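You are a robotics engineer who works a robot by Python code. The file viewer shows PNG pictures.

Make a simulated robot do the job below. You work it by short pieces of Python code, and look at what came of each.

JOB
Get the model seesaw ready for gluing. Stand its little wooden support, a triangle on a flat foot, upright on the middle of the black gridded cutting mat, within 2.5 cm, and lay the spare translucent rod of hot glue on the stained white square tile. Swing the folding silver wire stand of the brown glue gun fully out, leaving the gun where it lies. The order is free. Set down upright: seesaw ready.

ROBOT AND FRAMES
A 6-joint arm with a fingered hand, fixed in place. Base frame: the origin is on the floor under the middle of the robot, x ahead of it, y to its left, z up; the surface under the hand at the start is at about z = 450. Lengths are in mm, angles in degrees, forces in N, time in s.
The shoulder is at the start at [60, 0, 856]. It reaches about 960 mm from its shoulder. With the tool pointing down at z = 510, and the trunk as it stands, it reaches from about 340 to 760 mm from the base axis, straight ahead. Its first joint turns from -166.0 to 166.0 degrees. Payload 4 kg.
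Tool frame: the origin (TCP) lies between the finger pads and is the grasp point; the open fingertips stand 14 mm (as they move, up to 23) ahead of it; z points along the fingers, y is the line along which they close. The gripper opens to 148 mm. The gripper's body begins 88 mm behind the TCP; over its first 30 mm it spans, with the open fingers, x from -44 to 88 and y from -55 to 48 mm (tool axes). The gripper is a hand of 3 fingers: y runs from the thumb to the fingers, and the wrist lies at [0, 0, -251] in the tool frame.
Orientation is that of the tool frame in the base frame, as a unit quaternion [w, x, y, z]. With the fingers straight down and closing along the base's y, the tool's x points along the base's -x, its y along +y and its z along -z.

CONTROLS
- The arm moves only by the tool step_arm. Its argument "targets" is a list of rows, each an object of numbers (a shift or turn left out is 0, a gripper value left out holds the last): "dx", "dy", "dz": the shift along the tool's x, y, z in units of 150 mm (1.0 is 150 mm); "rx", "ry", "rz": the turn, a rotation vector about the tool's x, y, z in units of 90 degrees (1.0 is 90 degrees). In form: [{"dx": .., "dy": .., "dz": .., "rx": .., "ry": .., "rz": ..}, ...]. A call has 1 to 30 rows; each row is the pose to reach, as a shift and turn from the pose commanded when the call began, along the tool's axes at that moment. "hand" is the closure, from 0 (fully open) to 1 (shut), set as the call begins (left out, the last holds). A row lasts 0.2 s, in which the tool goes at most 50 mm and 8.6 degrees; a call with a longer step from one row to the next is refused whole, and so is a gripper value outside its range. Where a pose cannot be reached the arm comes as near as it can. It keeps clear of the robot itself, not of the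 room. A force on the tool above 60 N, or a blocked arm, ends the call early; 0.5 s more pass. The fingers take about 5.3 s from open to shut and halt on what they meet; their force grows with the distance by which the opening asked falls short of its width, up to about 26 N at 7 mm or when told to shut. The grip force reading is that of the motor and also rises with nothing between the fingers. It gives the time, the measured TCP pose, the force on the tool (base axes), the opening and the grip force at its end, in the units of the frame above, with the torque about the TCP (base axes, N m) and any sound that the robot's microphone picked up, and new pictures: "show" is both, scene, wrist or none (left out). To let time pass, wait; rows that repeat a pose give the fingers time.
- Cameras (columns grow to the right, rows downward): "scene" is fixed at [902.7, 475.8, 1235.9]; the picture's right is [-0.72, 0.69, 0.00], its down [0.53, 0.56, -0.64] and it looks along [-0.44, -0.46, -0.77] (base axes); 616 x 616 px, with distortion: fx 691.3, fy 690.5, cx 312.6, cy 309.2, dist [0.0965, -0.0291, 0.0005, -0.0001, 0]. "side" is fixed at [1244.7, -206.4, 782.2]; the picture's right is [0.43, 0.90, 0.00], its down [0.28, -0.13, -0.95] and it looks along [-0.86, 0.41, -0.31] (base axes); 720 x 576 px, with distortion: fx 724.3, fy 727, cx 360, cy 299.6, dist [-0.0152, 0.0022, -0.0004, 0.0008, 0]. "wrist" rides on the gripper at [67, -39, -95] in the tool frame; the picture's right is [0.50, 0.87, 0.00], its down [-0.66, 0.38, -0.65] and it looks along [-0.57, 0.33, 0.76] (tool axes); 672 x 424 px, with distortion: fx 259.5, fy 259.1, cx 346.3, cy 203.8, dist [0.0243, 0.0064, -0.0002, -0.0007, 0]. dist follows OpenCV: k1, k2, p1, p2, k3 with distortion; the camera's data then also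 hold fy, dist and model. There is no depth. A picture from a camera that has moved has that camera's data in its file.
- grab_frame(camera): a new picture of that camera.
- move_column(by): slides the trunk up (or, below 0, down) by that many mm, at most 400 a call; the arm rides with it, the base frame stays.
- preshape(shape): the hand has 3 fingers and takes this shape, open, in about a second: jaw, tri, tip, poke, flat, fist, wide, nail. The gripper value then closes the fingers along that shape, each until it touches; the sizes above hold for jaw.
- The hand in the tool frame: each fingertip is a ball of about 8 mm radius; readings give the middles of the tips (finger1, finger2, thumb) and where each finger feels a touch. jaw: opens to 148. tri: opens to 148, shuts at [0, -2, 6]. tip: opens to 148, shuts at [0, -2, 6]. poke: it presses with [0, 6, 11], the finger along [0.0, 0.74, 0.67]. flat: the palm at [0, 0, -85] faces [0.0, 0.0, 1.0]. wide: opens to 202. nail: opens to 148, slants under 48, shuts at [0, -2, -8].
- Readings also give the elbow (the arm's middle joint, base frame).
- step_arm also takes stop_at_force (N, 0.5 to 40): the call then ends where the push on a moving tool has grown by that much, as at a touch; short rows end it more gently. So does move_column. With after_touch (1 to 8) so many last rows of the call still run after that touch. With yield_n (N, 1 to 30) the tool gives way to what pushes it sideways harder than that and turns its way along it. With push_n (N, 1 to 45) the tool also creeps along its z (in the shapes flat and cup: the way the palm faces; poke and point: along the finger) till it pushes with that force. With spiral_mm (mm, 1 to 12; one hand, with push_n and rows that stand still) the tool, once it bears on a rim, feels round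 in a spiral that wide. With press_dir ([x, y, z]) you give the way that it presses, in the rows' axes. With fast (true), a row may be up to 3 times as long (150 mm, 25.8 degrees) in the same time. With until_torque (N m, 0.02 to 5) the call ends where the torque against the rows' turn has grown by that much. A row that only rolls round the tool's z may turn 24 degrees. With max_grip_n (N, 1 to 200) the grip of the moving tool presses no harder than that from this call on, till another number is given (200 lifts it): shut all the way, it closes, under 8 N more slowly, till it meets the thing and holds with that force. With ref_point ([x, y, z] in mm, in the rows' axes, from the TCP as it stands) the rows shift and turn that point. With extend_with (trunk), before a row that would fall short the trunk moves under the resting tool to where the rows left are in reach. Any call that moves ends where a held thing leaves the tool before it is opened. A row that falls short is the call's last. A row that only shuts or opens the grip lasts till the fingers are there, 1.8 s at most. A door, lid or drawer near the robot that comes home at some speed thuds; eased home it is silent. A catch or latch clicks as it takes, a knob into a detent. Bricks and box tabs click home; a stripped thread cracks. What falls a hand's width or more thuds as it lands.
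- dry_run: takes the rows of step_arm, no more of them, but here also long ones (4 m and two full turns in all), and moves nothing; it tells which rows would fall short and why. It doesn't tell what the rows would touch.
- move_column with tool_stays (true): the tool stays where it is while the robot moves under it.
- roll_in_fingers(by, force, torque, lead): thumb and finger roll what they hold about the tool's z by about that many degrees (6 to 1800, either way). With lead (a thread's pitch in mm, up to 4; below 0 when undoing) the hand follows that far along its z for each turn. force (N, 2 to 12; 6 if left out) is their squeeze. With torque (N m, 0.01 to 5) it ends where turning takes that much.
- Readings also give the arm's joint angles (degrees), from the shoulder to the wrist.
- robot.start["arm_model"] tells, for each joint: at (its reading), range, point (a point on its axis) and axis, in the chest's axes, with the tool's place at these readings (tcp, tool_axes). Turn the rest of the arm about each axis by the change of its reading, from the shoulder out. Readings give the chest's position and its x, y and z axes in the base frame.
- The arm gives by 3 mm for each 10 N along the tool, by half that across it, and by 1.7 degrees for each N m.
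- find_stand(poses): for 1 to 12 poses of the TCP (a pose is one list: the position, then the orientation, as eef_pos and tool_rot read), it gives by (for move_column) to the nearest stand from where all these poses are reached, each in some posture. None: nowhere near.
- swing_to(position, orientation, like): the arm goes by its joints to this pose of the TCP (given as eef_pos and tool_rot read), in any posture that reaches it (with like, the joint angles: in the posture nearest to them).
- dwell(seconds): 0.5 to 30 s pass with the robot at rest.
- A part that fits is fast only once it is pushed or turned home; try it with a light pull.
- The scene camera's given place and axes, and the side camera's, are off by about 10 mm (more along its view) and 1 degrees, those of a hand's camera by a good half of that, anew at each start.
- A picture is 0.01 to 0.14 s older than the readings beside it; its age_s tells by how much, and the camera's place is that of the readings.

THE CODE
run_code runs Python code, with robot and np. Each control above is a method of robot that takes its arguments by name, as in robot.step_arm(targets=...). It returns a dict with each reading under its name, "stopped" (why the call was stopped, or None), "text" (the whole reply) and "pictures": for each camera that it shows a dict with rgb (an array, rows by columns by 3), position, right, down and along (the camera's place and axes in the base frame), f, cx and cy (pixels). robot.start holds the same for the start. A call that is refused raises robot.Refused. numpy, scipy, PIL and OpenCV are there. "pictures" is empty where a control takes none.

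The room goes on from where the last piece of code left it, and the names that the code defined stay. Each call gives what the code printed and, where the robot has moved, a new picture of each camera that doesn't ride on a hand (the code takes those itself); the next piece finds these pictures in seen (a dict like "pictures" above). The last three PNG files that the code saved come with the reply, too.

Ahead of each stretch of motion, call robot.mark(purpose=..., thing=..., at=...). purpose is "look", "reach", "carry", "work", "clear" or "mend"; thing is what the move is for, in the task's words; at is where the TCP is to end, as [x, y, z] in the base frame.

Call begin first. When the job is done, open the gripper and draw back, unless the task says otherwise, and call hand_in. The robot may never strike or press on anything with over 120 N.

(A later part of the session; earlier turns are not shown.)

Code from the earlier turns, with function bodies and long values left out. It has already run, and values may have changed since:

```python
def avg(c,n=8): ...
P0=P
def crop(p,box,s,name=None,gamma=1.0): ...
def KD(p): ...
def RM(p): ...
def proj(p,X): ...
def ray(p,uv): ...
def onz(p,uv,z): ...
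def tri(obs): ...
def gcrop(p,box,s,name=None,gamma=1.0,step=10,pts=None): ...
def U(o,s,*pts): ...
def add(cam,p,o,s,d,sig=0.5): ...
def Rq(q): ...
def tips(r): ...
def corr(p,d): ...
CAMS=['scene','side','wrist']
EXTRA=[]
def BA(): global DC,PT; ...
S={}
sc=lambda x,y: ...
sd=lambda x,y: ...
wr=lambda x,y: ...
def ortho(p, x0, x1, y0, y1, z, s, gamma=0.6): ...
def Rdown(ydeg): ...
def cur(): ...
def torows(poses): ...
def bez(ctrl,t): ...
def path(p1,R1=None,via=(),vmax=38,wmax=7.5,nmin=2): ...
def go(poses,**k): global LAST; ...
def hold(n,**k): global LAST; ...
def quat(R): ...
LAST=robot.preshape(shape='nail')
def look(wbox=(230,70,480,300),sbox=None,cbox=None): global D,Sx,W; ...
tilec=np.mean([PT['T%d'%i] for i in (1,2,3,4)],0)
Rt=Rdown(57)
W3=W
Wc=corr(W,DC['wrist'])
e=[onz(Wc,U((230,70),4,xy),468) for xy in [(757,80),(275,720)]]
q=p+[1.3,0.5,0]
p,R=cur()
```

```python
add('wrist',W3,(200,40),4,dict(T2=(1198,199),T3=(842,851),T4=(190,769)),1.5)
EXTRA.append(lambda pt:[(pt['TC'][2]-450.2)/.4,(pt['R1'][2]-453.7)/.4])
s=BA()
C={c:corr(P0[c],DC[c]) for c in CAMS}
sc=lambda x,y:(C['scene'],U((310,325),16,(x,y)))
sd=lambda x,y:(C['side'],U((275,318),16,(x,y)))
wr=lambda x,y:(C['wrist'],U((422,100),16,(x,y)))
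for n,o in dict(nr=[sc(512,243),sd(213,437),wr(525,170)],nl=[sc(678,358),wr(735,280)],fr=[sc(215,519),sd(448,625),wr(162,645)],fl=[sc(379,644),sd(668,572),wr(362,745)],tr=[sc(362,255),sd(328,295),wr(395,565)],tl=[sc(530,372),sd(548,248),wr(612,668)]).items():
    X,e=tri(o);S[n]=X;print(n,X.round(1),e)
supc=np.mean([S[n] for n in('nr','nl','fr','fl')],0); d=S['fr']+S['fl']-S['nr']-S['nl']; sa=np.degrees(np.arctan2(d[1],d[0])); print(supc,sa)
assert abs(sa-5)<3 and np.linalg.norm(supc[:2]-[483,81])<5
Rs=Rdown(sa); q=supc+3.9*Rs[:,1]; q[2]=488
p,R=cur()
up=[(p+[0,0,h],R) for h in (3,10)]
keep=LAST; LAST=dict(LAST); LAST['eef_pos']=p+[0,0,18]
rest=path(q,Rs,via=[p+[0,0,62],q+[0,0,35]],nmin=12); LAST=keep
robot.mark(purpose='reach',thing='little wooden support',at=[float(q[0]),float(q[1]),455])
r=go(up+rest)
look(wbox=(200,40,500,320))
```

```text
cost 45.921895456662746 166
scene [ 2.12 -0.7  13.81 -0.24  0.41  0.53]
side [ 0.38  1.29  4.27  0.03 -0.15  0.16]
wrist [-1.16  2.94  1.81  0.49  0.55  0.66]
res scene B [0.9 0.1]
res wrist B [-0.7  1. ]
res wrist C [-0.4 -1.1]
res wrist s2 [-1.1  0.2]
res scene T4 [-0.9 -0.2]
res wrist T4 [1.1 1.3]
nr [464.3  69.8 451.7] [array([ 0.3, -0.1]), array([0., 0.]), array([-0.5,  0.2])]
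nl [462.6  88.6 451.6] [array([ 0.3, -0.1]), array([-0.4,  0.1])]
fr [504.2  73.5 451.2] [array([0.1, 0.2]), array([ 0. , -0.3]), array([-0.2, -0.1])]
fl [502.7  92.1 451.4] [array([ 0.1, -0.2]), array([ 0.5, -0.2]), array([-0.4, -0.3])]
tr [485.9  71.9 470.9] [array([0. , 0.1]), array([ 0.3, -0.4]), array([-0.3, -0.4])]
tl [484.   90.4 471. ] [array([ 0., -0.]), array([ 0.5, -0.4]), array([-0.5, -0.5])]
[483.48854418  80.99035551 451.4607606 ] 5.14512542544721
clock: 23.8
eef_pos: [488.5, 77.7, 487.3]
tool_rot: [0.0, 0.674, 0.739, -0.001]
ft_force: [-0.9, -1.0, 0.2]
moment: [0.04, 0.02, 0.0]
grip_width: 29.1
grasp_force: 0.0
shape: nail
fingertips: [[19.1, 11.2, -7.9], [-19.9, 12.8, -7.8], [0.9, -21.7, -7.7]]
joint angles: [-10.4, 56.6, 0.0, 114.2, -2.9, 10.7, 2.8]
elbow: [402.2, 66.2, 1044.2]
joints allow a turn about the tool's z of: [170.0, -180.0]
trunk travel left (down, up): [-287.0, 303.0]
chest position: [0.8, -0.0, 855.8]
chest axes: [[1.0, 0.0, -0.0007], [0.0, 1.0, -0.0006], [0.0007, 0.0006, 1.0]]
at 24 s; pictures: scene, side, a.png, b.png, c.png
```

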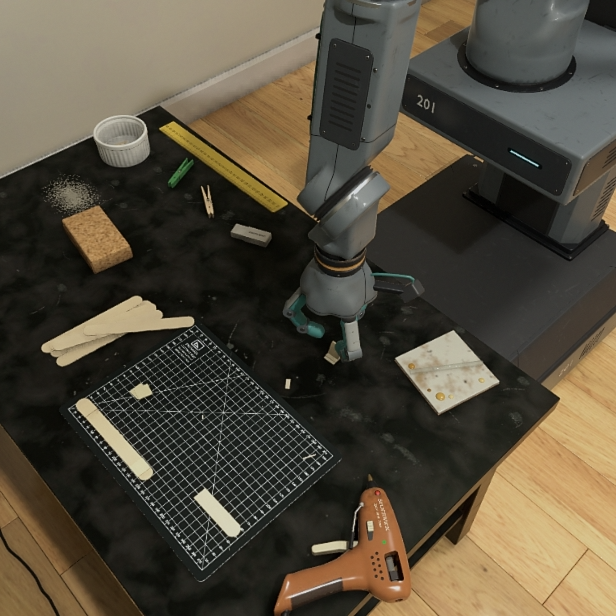

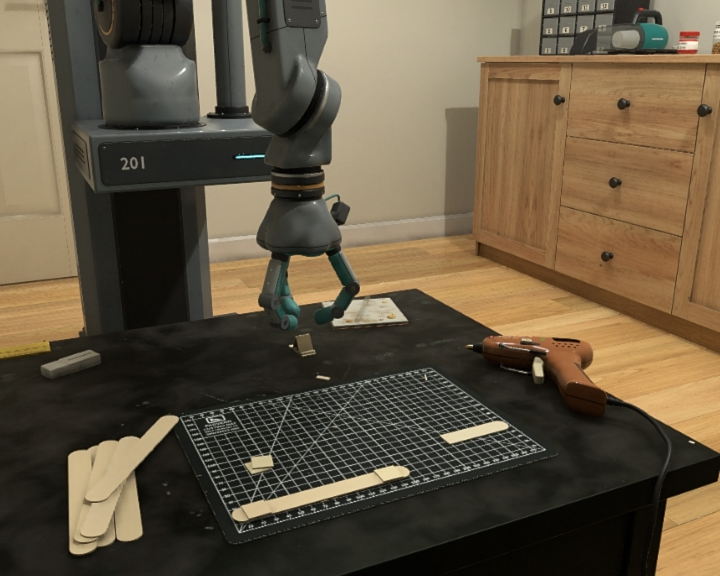

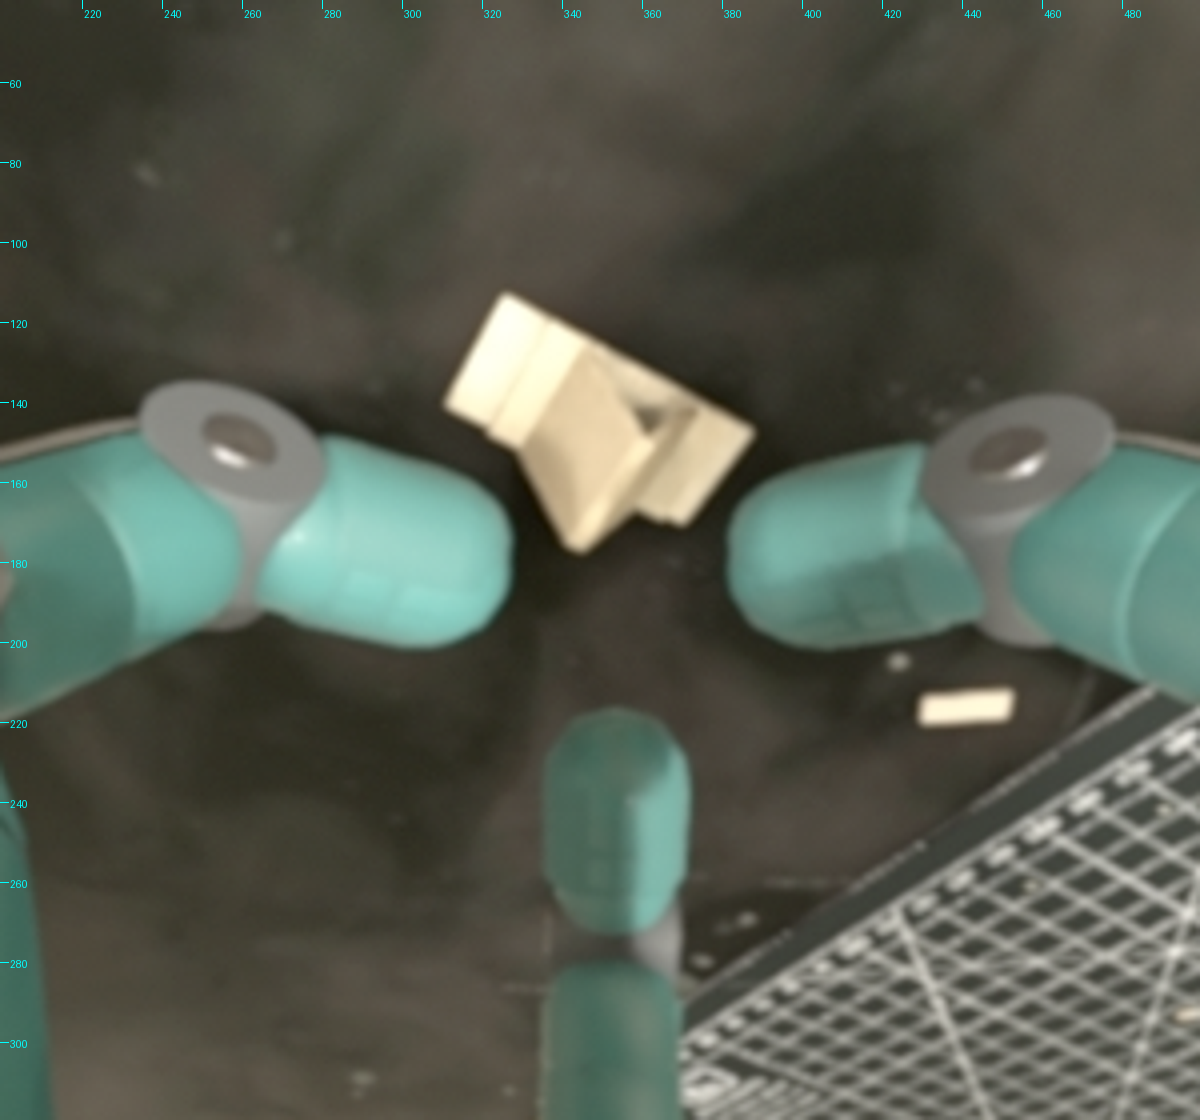

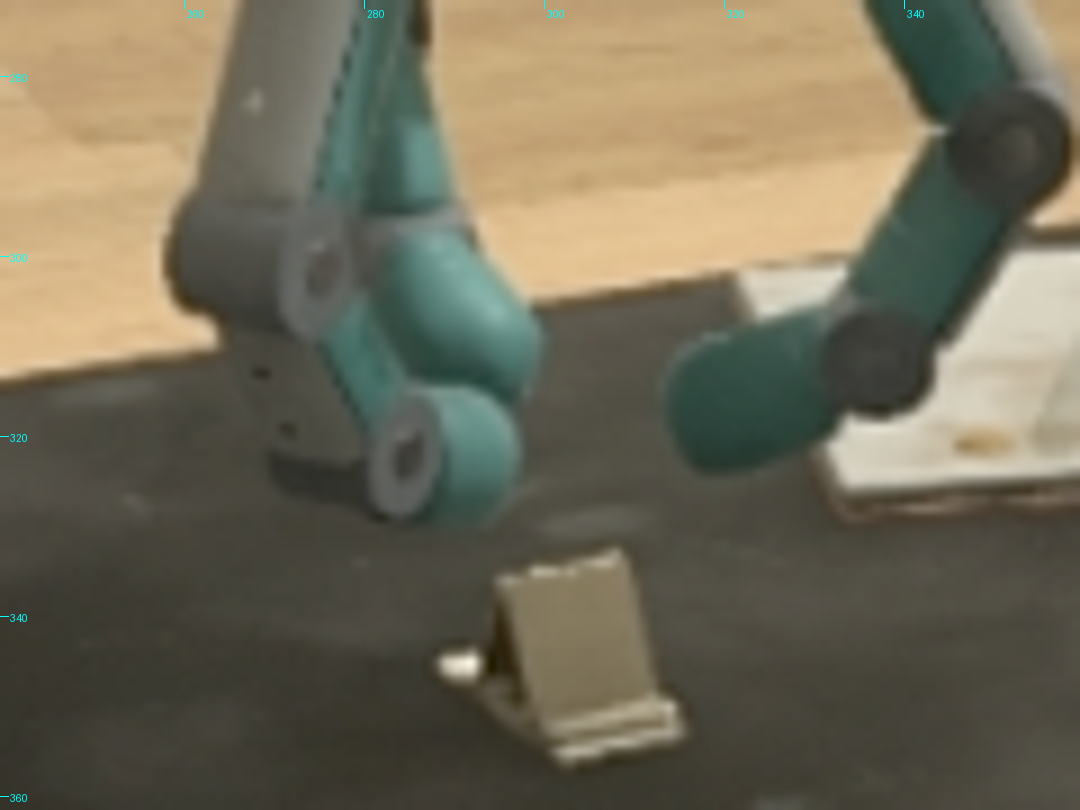

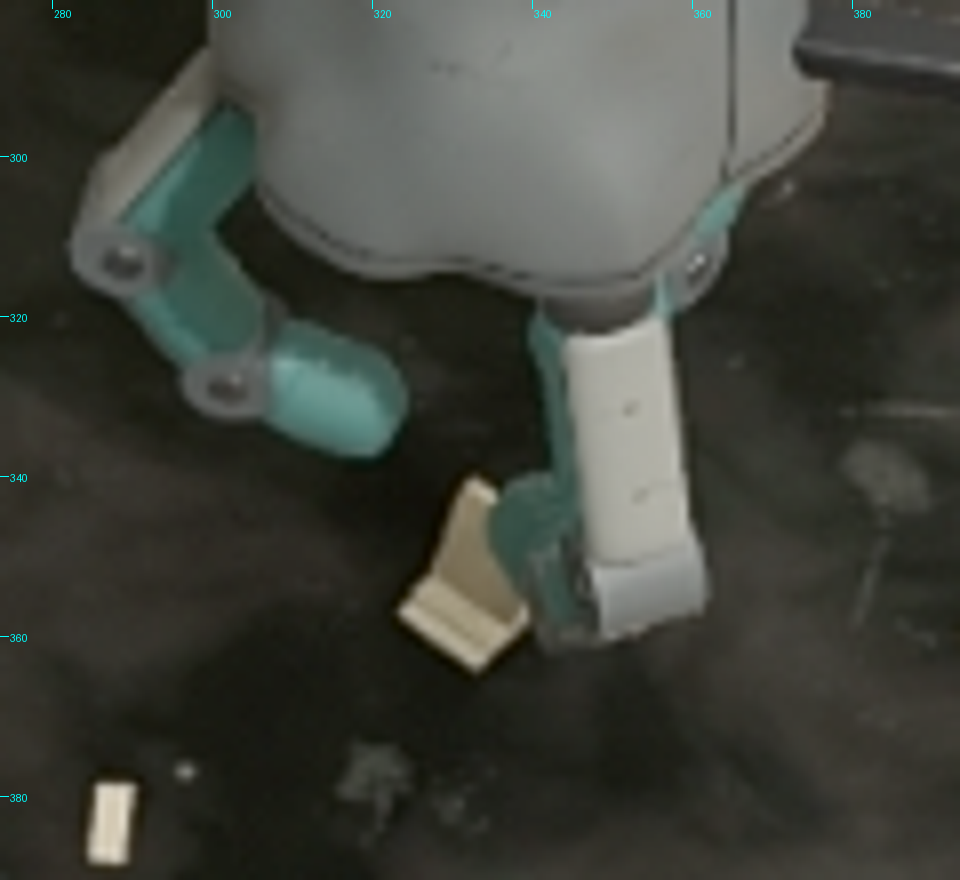

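```python
W4=W; L4=LAST
# camera in the tool frame, nominal
RC=np.array([[0.5,0.866,0],[-0.6565,0.379,-0.652],[-0.565,0.326,0.758]])
def toolcam(W):
    q=dict(W); q['position']=np.array([67.,-39,-95.2]); q['right'],q['down'],q['along']=RC; return corr(q,DC['wrist'])
p,R=cur(); Wc=corr(W,DC['wrist']); Wt=toolcam(W)
print(R.T@(W['position']-p), RM(W)@R)
pp=dict(nl=(505,290),nr=(442,405),fl=(757,430),fr=(684,527))
X=[onz(Wc,U((200,40),4,xy),451.7) for xy in pp.values()]; print(np.round(X,1),np.mean(X,0))
X=[onz(Wt,U((200,40),4,xy),p[2]-451.7) for xy in pp.values()]; print(np.round(X,1),np.mean(X,0))
for n,xy,z in [('tl',(652,440),471),('tr',(575,550),471),('base near l',(590,345),453.3),('base near r',(520,447),453.3),('step l',(553,322),453.3),('step r',(487,432),453.3)]:
    print(n,onz(Wt,U((200,40),4,xy),p[2]-z).round(1))
print(R.T@(supc-p))
crop(W,(300,100,400,190),10,'a.png',1.6)
gcrop(D,(250,290,350,365),10,'b.png',0.7,20,pts=proj(corr(D,DC['side']),[*tips(LAST),*S.values()]))
```

```text
[ 67.89583046 -37.55145592 -93.73619559] [[ 0.49876862  0.86673114  0.00264422]
 [-0.65509952  0.37897727 -0.65362134]
 [-0.56751607  0.32427358  0.75681712]]
[[465.7  88.4 451.7]
 [467.2  69.8 451.7]
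 [504.7  92.2 451.7]
 [506.6  73.7 451.7]] [486.04282611  81.03549396 451.7       ]
[[ 11.8 -22.8  35.6]
 [ -7.  -22.9  35.6]
 [ 12.   16.9  35.6]
 [ -6.8  17.1  35.6]] [ 2.51646107 -2.91766542 35.6       ]
tl [12.1 -1.3 16.3]
tr [-6.8 -1.3 16.3]
base near l [ 11.6 -10.   34. ]
base near r [ -6.5 -10.9  34. ]
step l [ 11.9 -15.7  34. ]
step r [ -6.7 -16.   34. ]
[ 3.78484712 -4.63525732 35.84105929]
at 24 s; pictures: a.png, b.png
```

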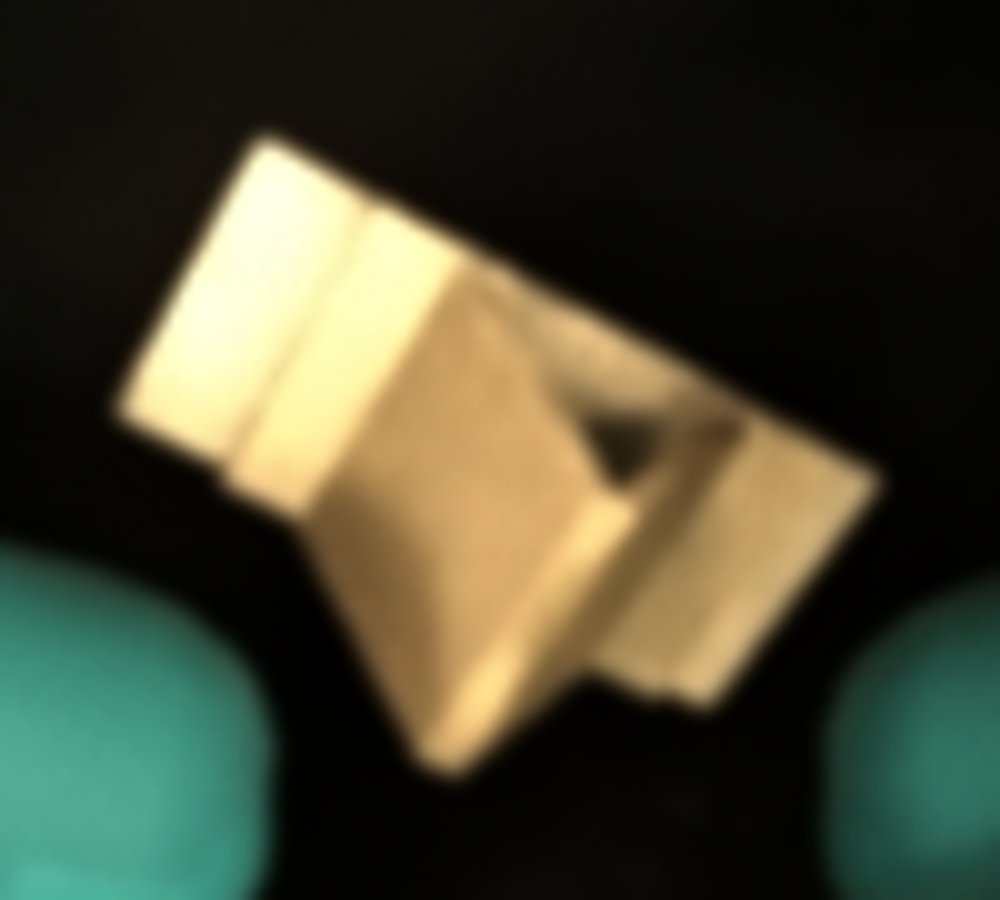

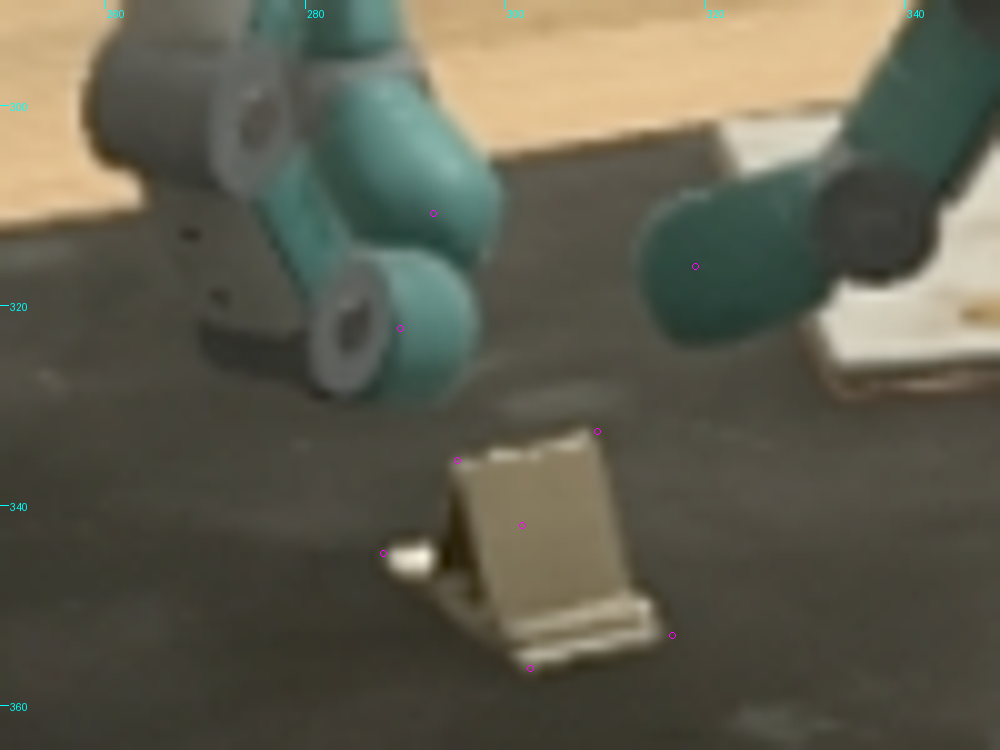

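```python
p,R=cur(); q=p+R@np.array([2.8,0.3,0]); q[2]=455.5
r=go(path(q,Rs,via=[[q[0],q[1],480]],nmin=6))
look(wbox=(230,100,480,300))
```

```text
clock: 25.4
eef_pos: [487.5, 80.6, 456.0]
tool_rot: [0.0, 0.674, 0.739, -0.001]
ft_force: [0.2, 0.6, -0.1]
moment: [0.0, -0.01, -0.01]
grip_width: 29.1
grasp_force: 0.0
shape: nail
fingertips: [[19.1, 11.2, -7.9], [-19.9, 12.8, -7.8], [0.9, -21.7, -7.7]]
joint angles: [-10.8, 61.2, 0.0, 112.0, -2.4, 7.9, 4.0]
elbow: [413.5, 67.1, 1011.4]
joints allow a turn about the tool's z of: [170.0, -180.0]
trunk travel left (down, up): [-287.0, 303.0]
chest position: [0.8, -0.0, 855.8]
chest axes: [[1.0, 0.0, -0.0007], [0.0, 1.0, -0.0006], [0.0007, 0.0006, 1.0]]
at 25 s; pictures: scene, side, a.png, b.png, c.png
```

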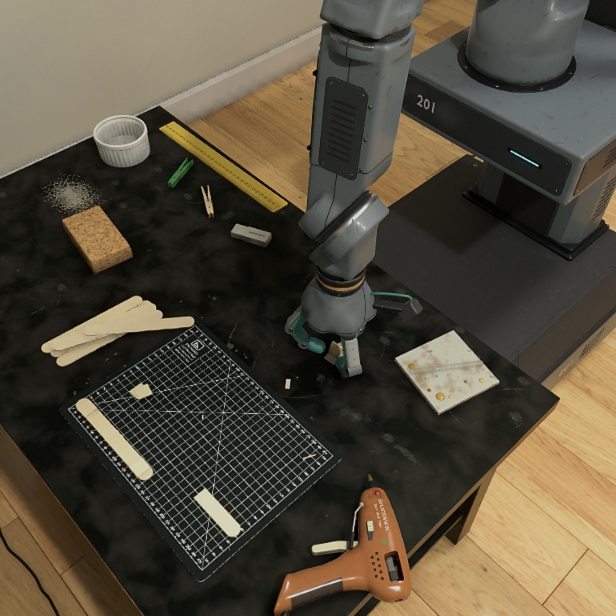

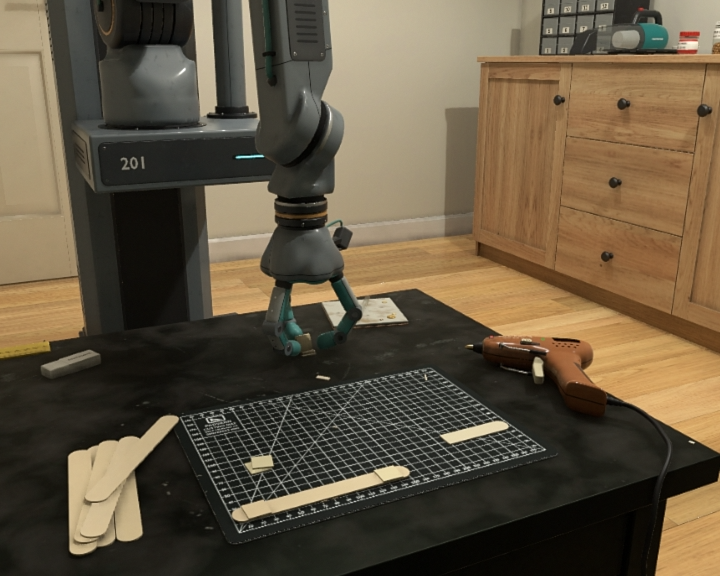

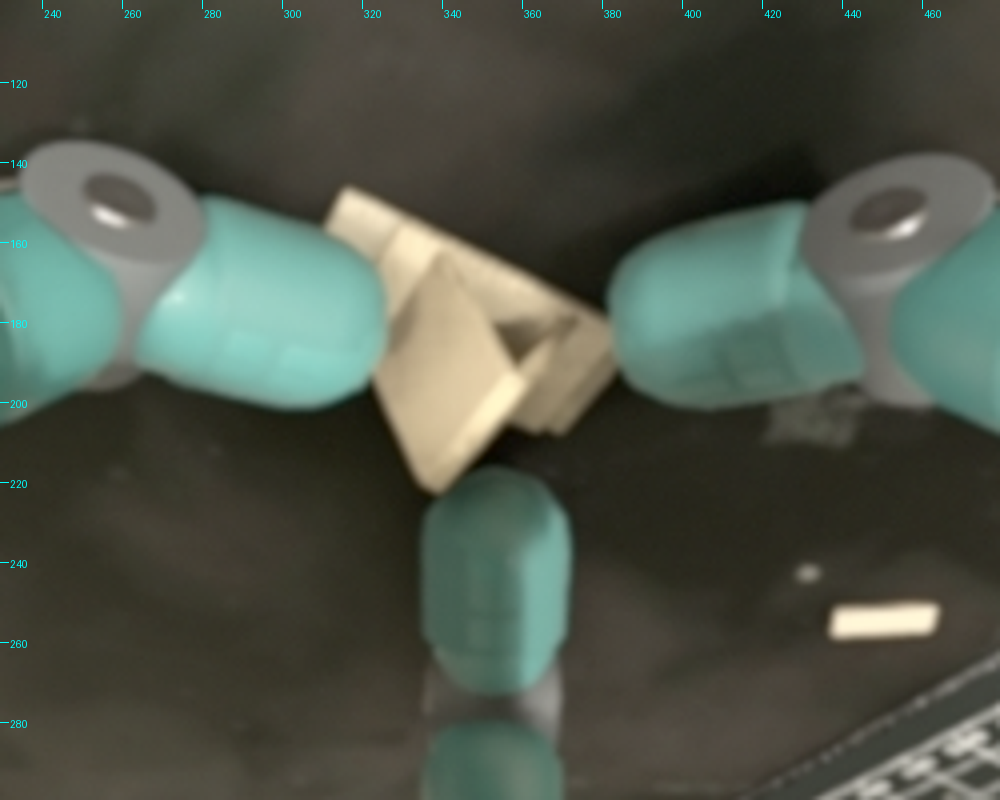

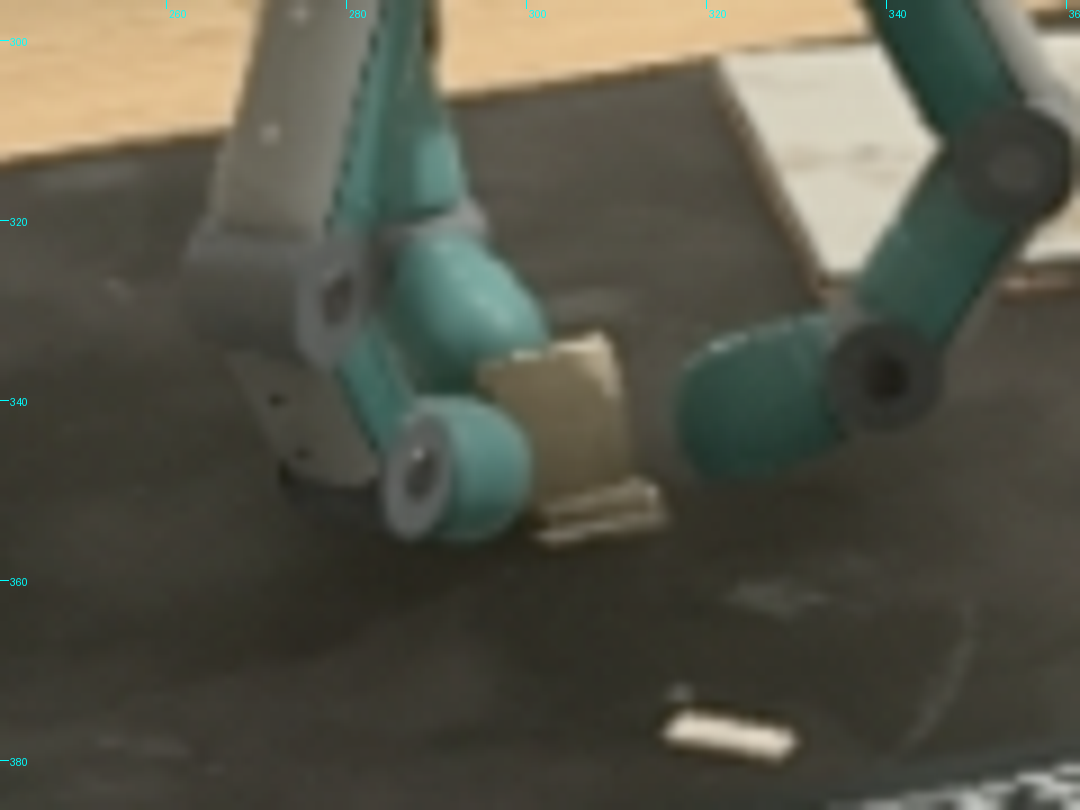

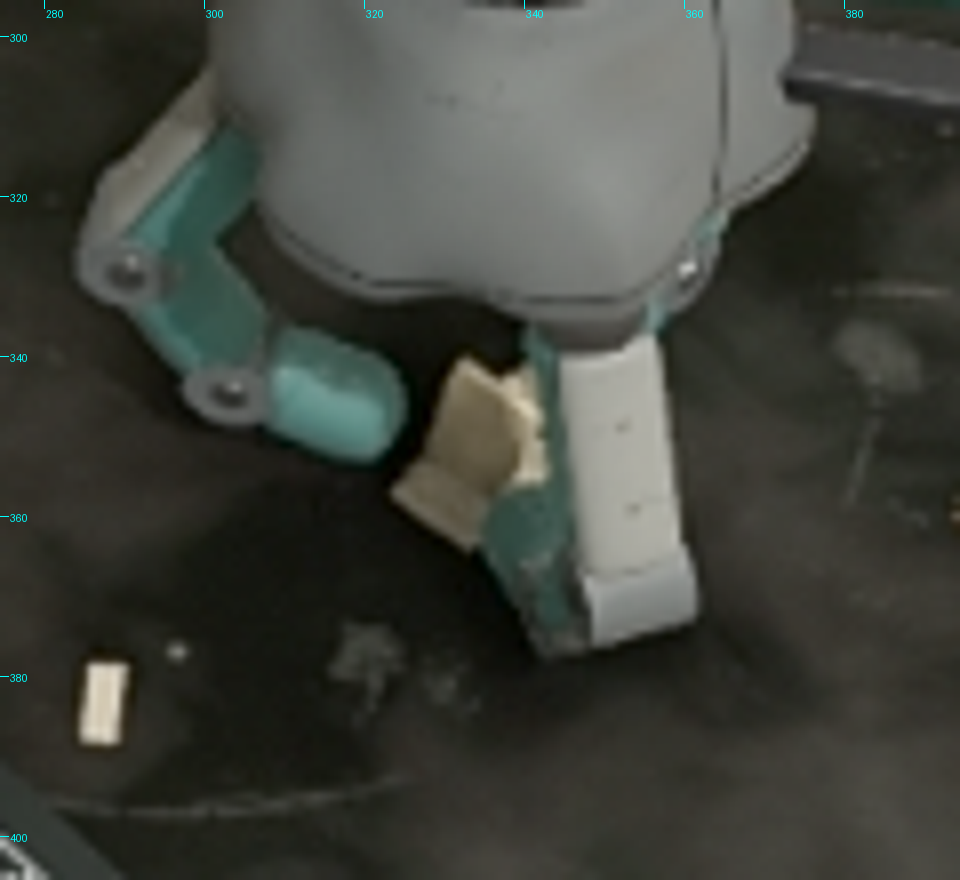

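```python
p,R=cur(); Wt=toolcam(W)
X=[onz(Wt,U((230,100),4,xy),p[2]-451.7) for xy in [(345,185),(560,437)]]; c=np.mean(X,0); print(np.round(X,1),c)
W5=W; D5=D
assert abs(c[0])<1.5 and abs(c[1]+3.5)<1.8
r=hold(4,hand=1.0,max_grip_n=3)
look(wbox=(230,100,480,300))
```

```text
[[  8.9 -23.5   4.3]
 [ -9.8  16.5   4.3]] [-0.44982643 -3.51536464  4.3       ]
clock: 26.9
eef_pos: [487.5, 80.6, 456.5]
tool_rot: [0.0, 0.674, 0.739, -0.001]
ft_force: [-0.3, -0.6, 2.6]
mean force: [-0.03, -0.19, 1.1]
moment: [0.0, 0.0, 0.0]
grip_width: 15.6
grasp_force: 2.6
shape: nail
fingertips: [[12.7, 6.6, -8.0], [-14.7, 7.7, -7.9], [0.7, -16.0, -8.1]]
touch: [[7.7, 4.1, -0.9], [-10.3, 3.7, -1.6], [-0.2, -10.7, -0.7]]
joint angles: [-10.8, 61.1, 0.0, 112.1, -2.4, 8.0, 4.0]
elbow: [413.5, 67.1, 1011.4]
joints allow a turn about the tool's z of: [170.0, -180.0]
trunk travel left (down, up): [-287.0, 303.0]
chest position: [0.7, -0.0, 855.8]
chest axes: [[1.0, 0.0, -0.0006], [0.0, 1.0, -0.0006], [0.0006, 0.0006, 1.0]]
at 27 s; pictures: scene, side, a.png, b.png, c.png
```

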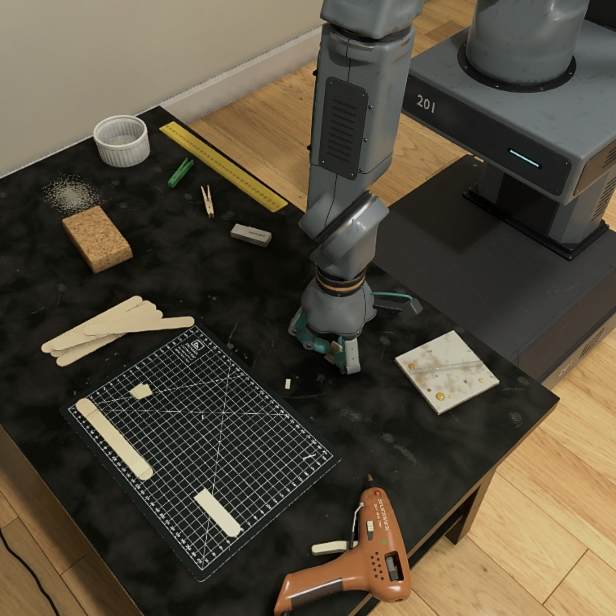

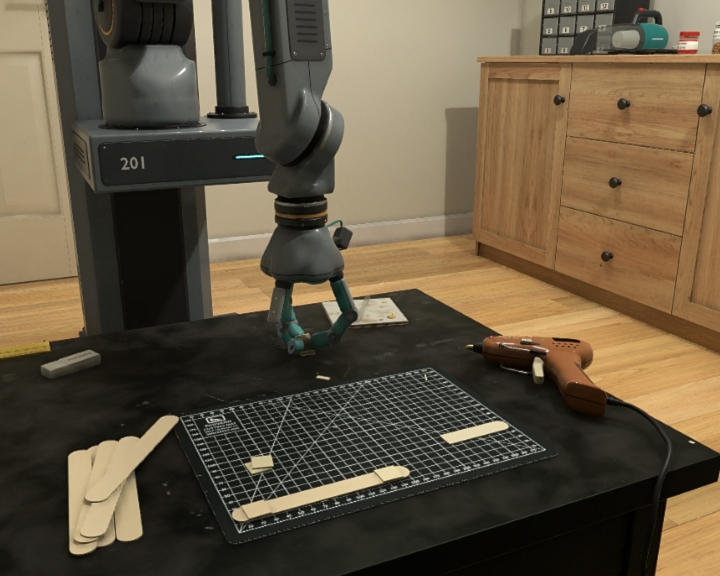

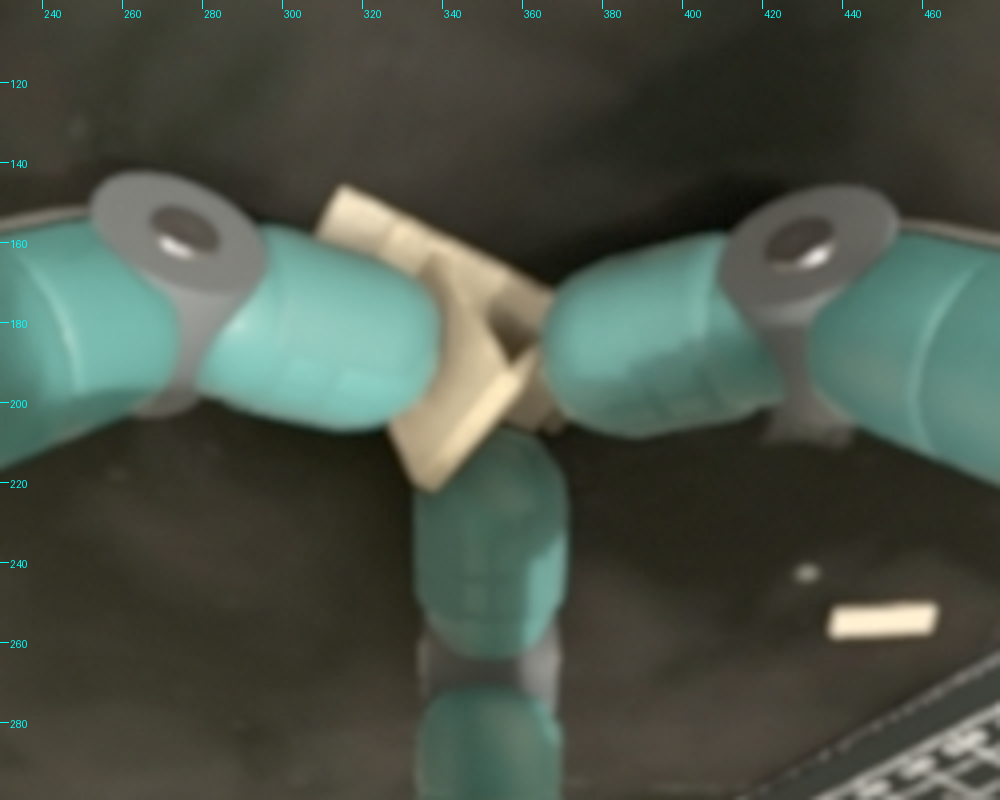

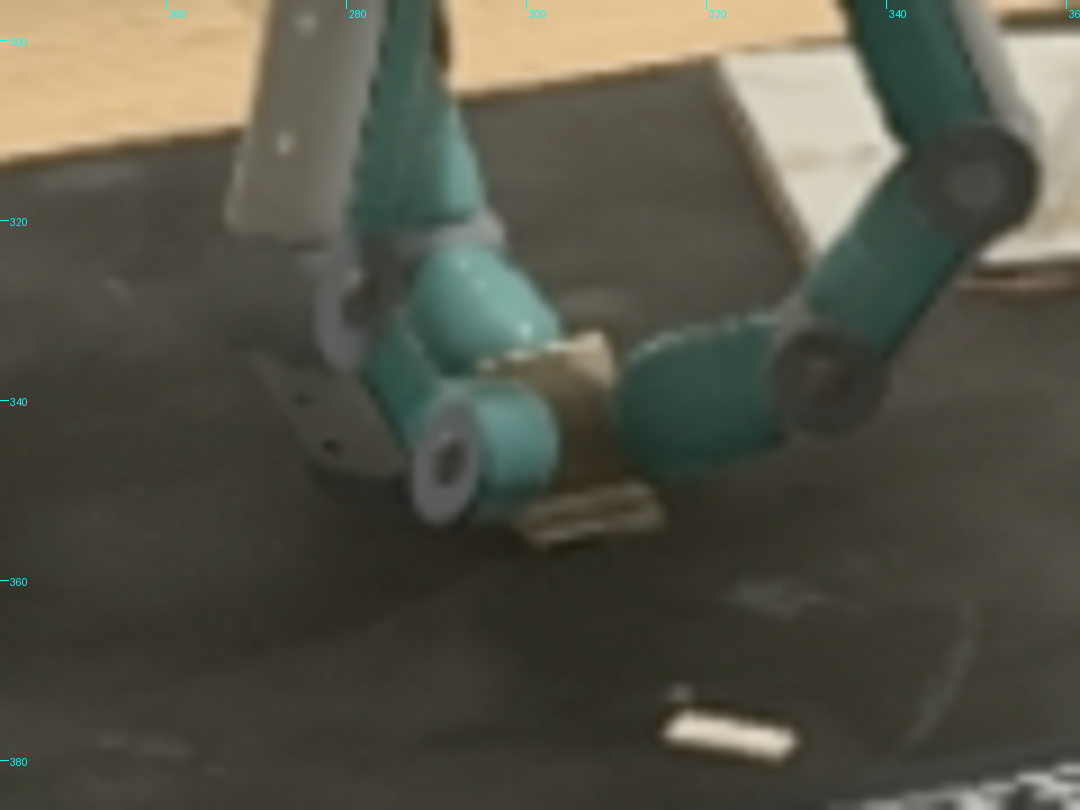

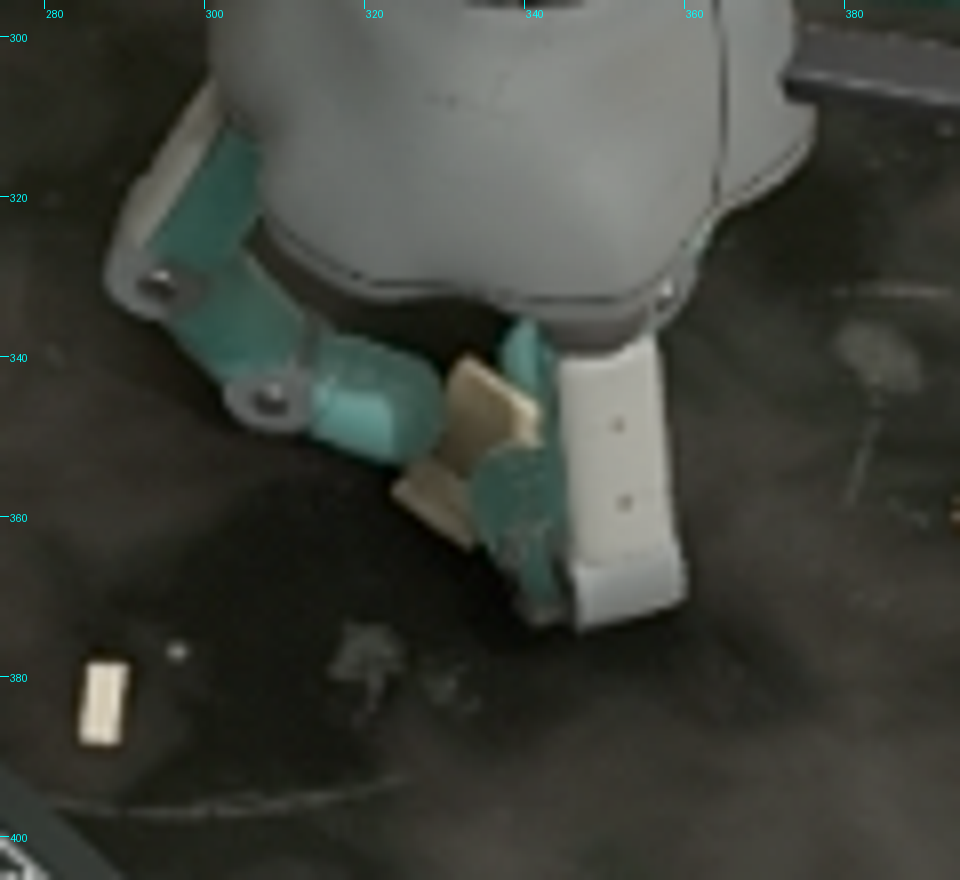

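```python
matc=np.mean([PT[n] for n in 'ABCD'],0); print(matc)
robot.mark(purpose='carry',thing='little wooden support',at=[float(matc[0]+3.7),float(matc[1]),459])
p,R=cur()
r=go([(p+[0,0,h],R) for h in (1.5,4,8,13)])
look(wbox=(230,100,480,300))
```

```text
[699.24205846  50.05237156 453.59079632]
clock: 28.3
eef_pos: [488.0, 81.4, 467.8]
tool_rot: [0.0, 0.674, 0.739, -0.001]
ft_force: [-0.3, -0.3, -0.8]
moment: [0.02, 0.01, 0.0]
grip_width: 6.5
grasp_force: 0.1
shape: nail
fingertips: [[8.6, 4.1, -9.2], [-9.1, 5.8, -8.9], [-0.1, -11.2, -8.4]]
joint angles: [-10.8, 59.4, 0.0, 112.8, -2.6, 9.0, 3.7]
elbow: [411.9, 68.5, 1021.7]
joints allow a turn about the tool's z of: [170.0, -180.0]
trunk travel left (down, up): [-287.0, 303.0]
chest position: [0.8, -0.0, 855.8]
chest axes: [[1.0, 0.0, -0.0007], [0.0, 1.0, -0.0006], [0.0007, 0.0006, 1.0]]
stopped in row 4: the held thing left the tool; the commanded pose is now the measured one
at 28 s; pictures: scene, side, a.png, b.png, c.png
```

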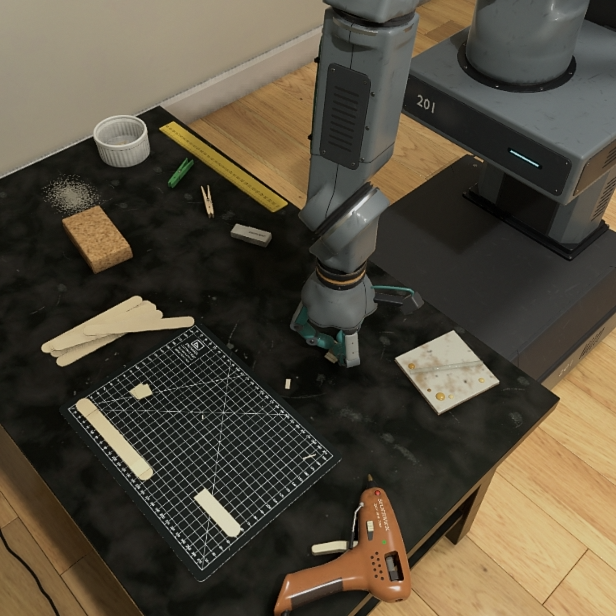

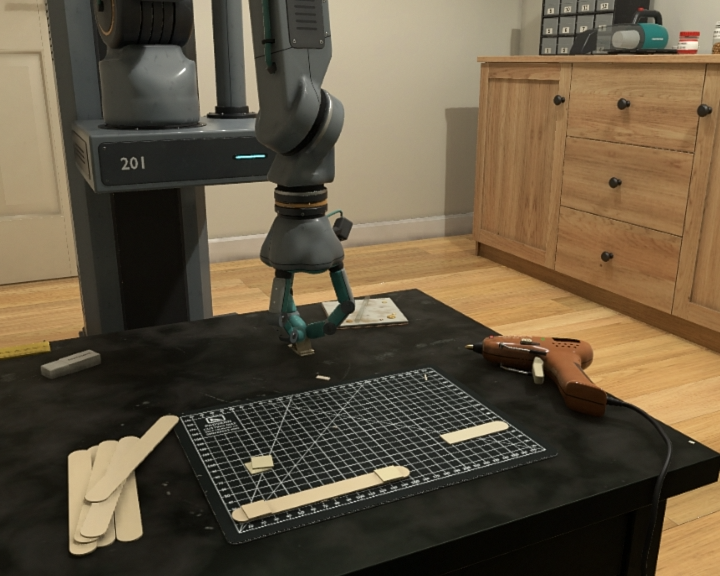

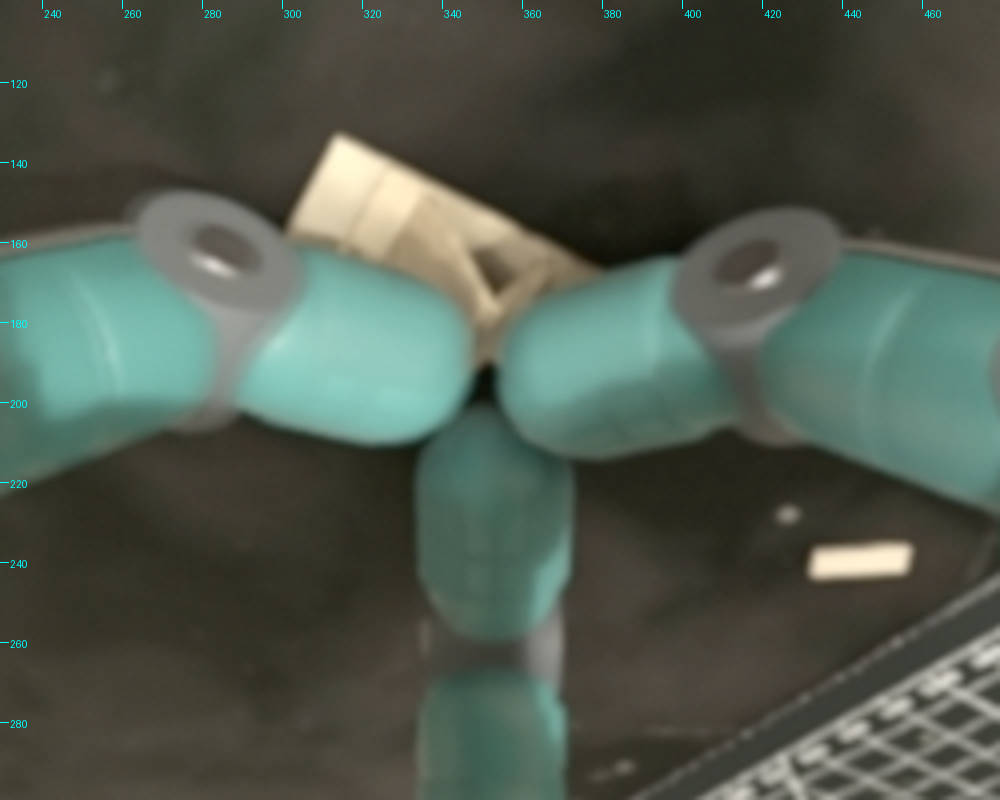

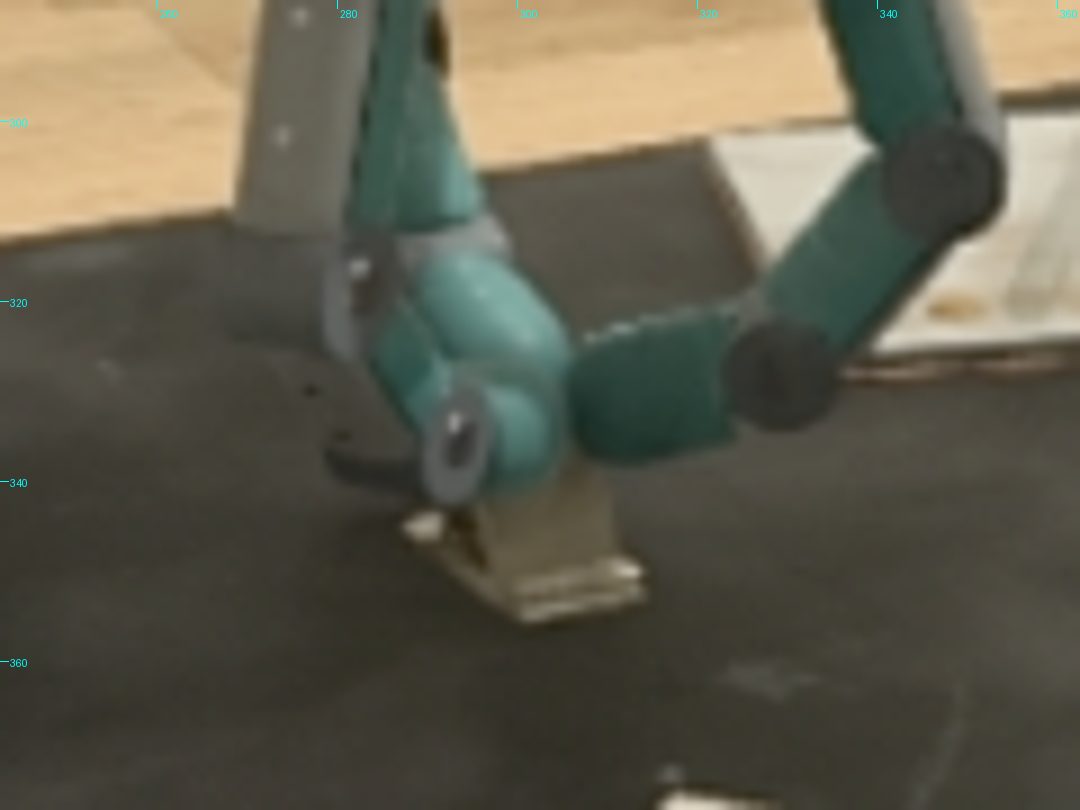

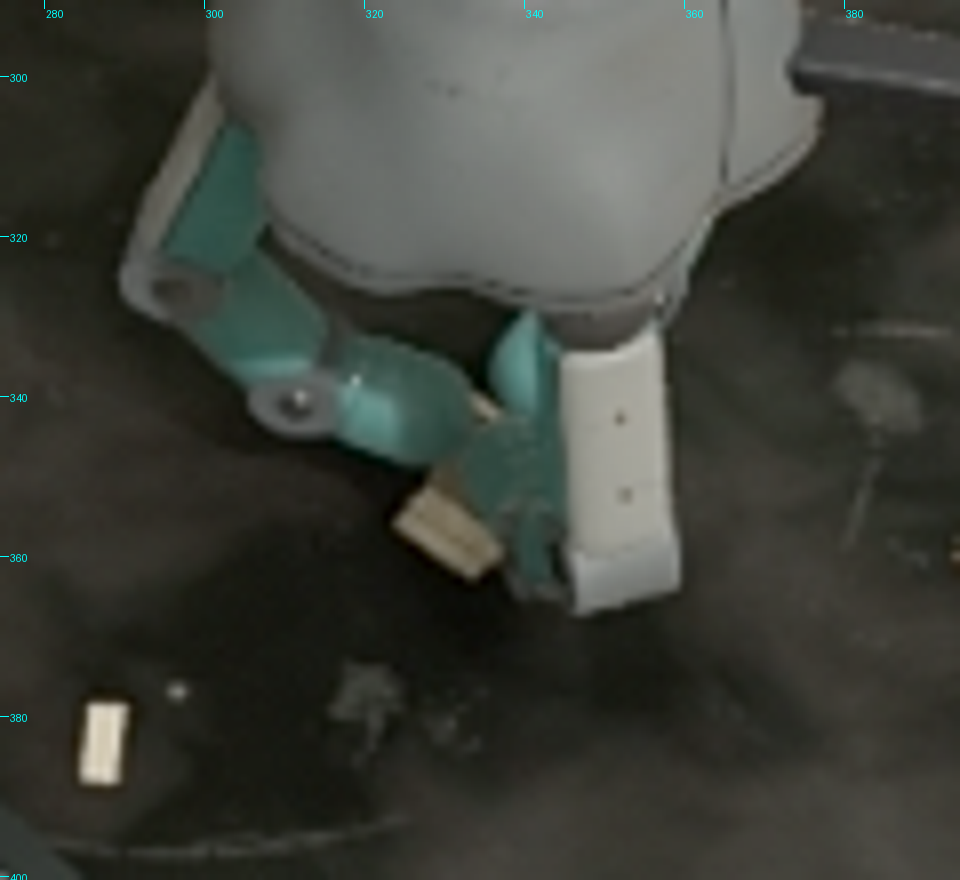

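```python
p,R=cur()
robot.mark(purpose='mend',thing='little wooden support',at=[487.5,80.6,469])
r=go([(p+[0,0,h],R) for h in (2,6,10,12)],hand=0.8)
LAST=robot.preshape(shape='tip'); print(LAST['text'])
r=go(path([487.6,80.6,474],Rs,nmin=20),hand=0.8,max_grip_n=200)
look(wbox=(230,80,480,300))
```

```text
clock: 29.6
eef_pos: [486.6, 81.1, 479.7]
tool_rot: [0.0, 0.674, 0.739, -0.001]
ft_force: [0.2, -1.2, 1.2]
moment: [0.0, 0.0, -0.01]
grip_width: 29.6
grasp_force: 0.0
shape: nail
fingertips: [[20.3, 11.0, -7.9], [-19.1, 11.2, -7.1], [-0.2, -23.3, -8.1]]
joint angles: [-10.7, 57.7, 0.0, 113.7, -2.8, 10.0, 3.3]
elbow: [404.3, 63.1, 1036.6]
joints allow a turn about the tool's z of: [170.0, -180.0]
trunk travel left (down, up): [-287.0, 303.0]
chest position: [0.8, -0.0, 855.8]
chest axes: [[1.0, 0.0, -0.0007], [0.0, 1.0, -0.0006], [0.0007, 0.0006, 1.0]]
clock: 30.5
eef_pos: [486.9, 81.4, 480.0]
tool_rot: [0.0, 0.674, 0.739, -0.001]
ft_force: [-0.7, 0.8, 0.7]
moment: [-0.04, -0.02, 0.02]
grip_width: 141.1
grasp_force: 0.0
shape: tip
fingertips: [[68.6, 40.5, 6.1], [-69.6, 39.8, 6.1], [-0.5, -80.1, 6.3]]
joint angles: [-10.8, 57.7, 0.0, 113.6, -2.8, 10.1, 3.3]
elbow: [405.0, 69.5, 1034.9]
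trunk travel left (down, up): [-287.0, 303.0]
chest position: [0.8, -0.0, 855.8]
chest axes: [[1.0, 0.0, -0.0007], [0.0, 1.0, -0.0006], [0.0007, 0.0006, 1.0]]
clock: 36.5
eef_pos: [488.5, 81.2, 473.8]
tool_rot: [0.0, 0.674, 0.739, -0.001]
ft_force: [0.3, 0.4, -0.1]
moment: [0.03, 0.02, -0.01]
grip_width: 28.9
grasp_force: 0.2
shape: tip
fingertips: [[20.2, 11.3, 5.8], [-18.6, 10.8, 6.1], [-0.5, -22.9, 6.0]]
joint angles: [-10.8, 58.5, 0.0, 113.2, -2.7, 9.6, 3.4]
elbow: [407.5, 67.9, 1028.8]
joints allow a turn about the tool's z of: [170.0, -180.0]
trunk travel left (down, up): [-287.0, 303.0]
chest position: [0.8, -0.0, 855.8]
chest axes: [[1.0, 0.0, -0.0007], [0.0, 1.0, -0.0006], [0.0007, 0.0006, 1.0]]
at 37 s; pictures: scene, side, a.png, b.png, c.png
```

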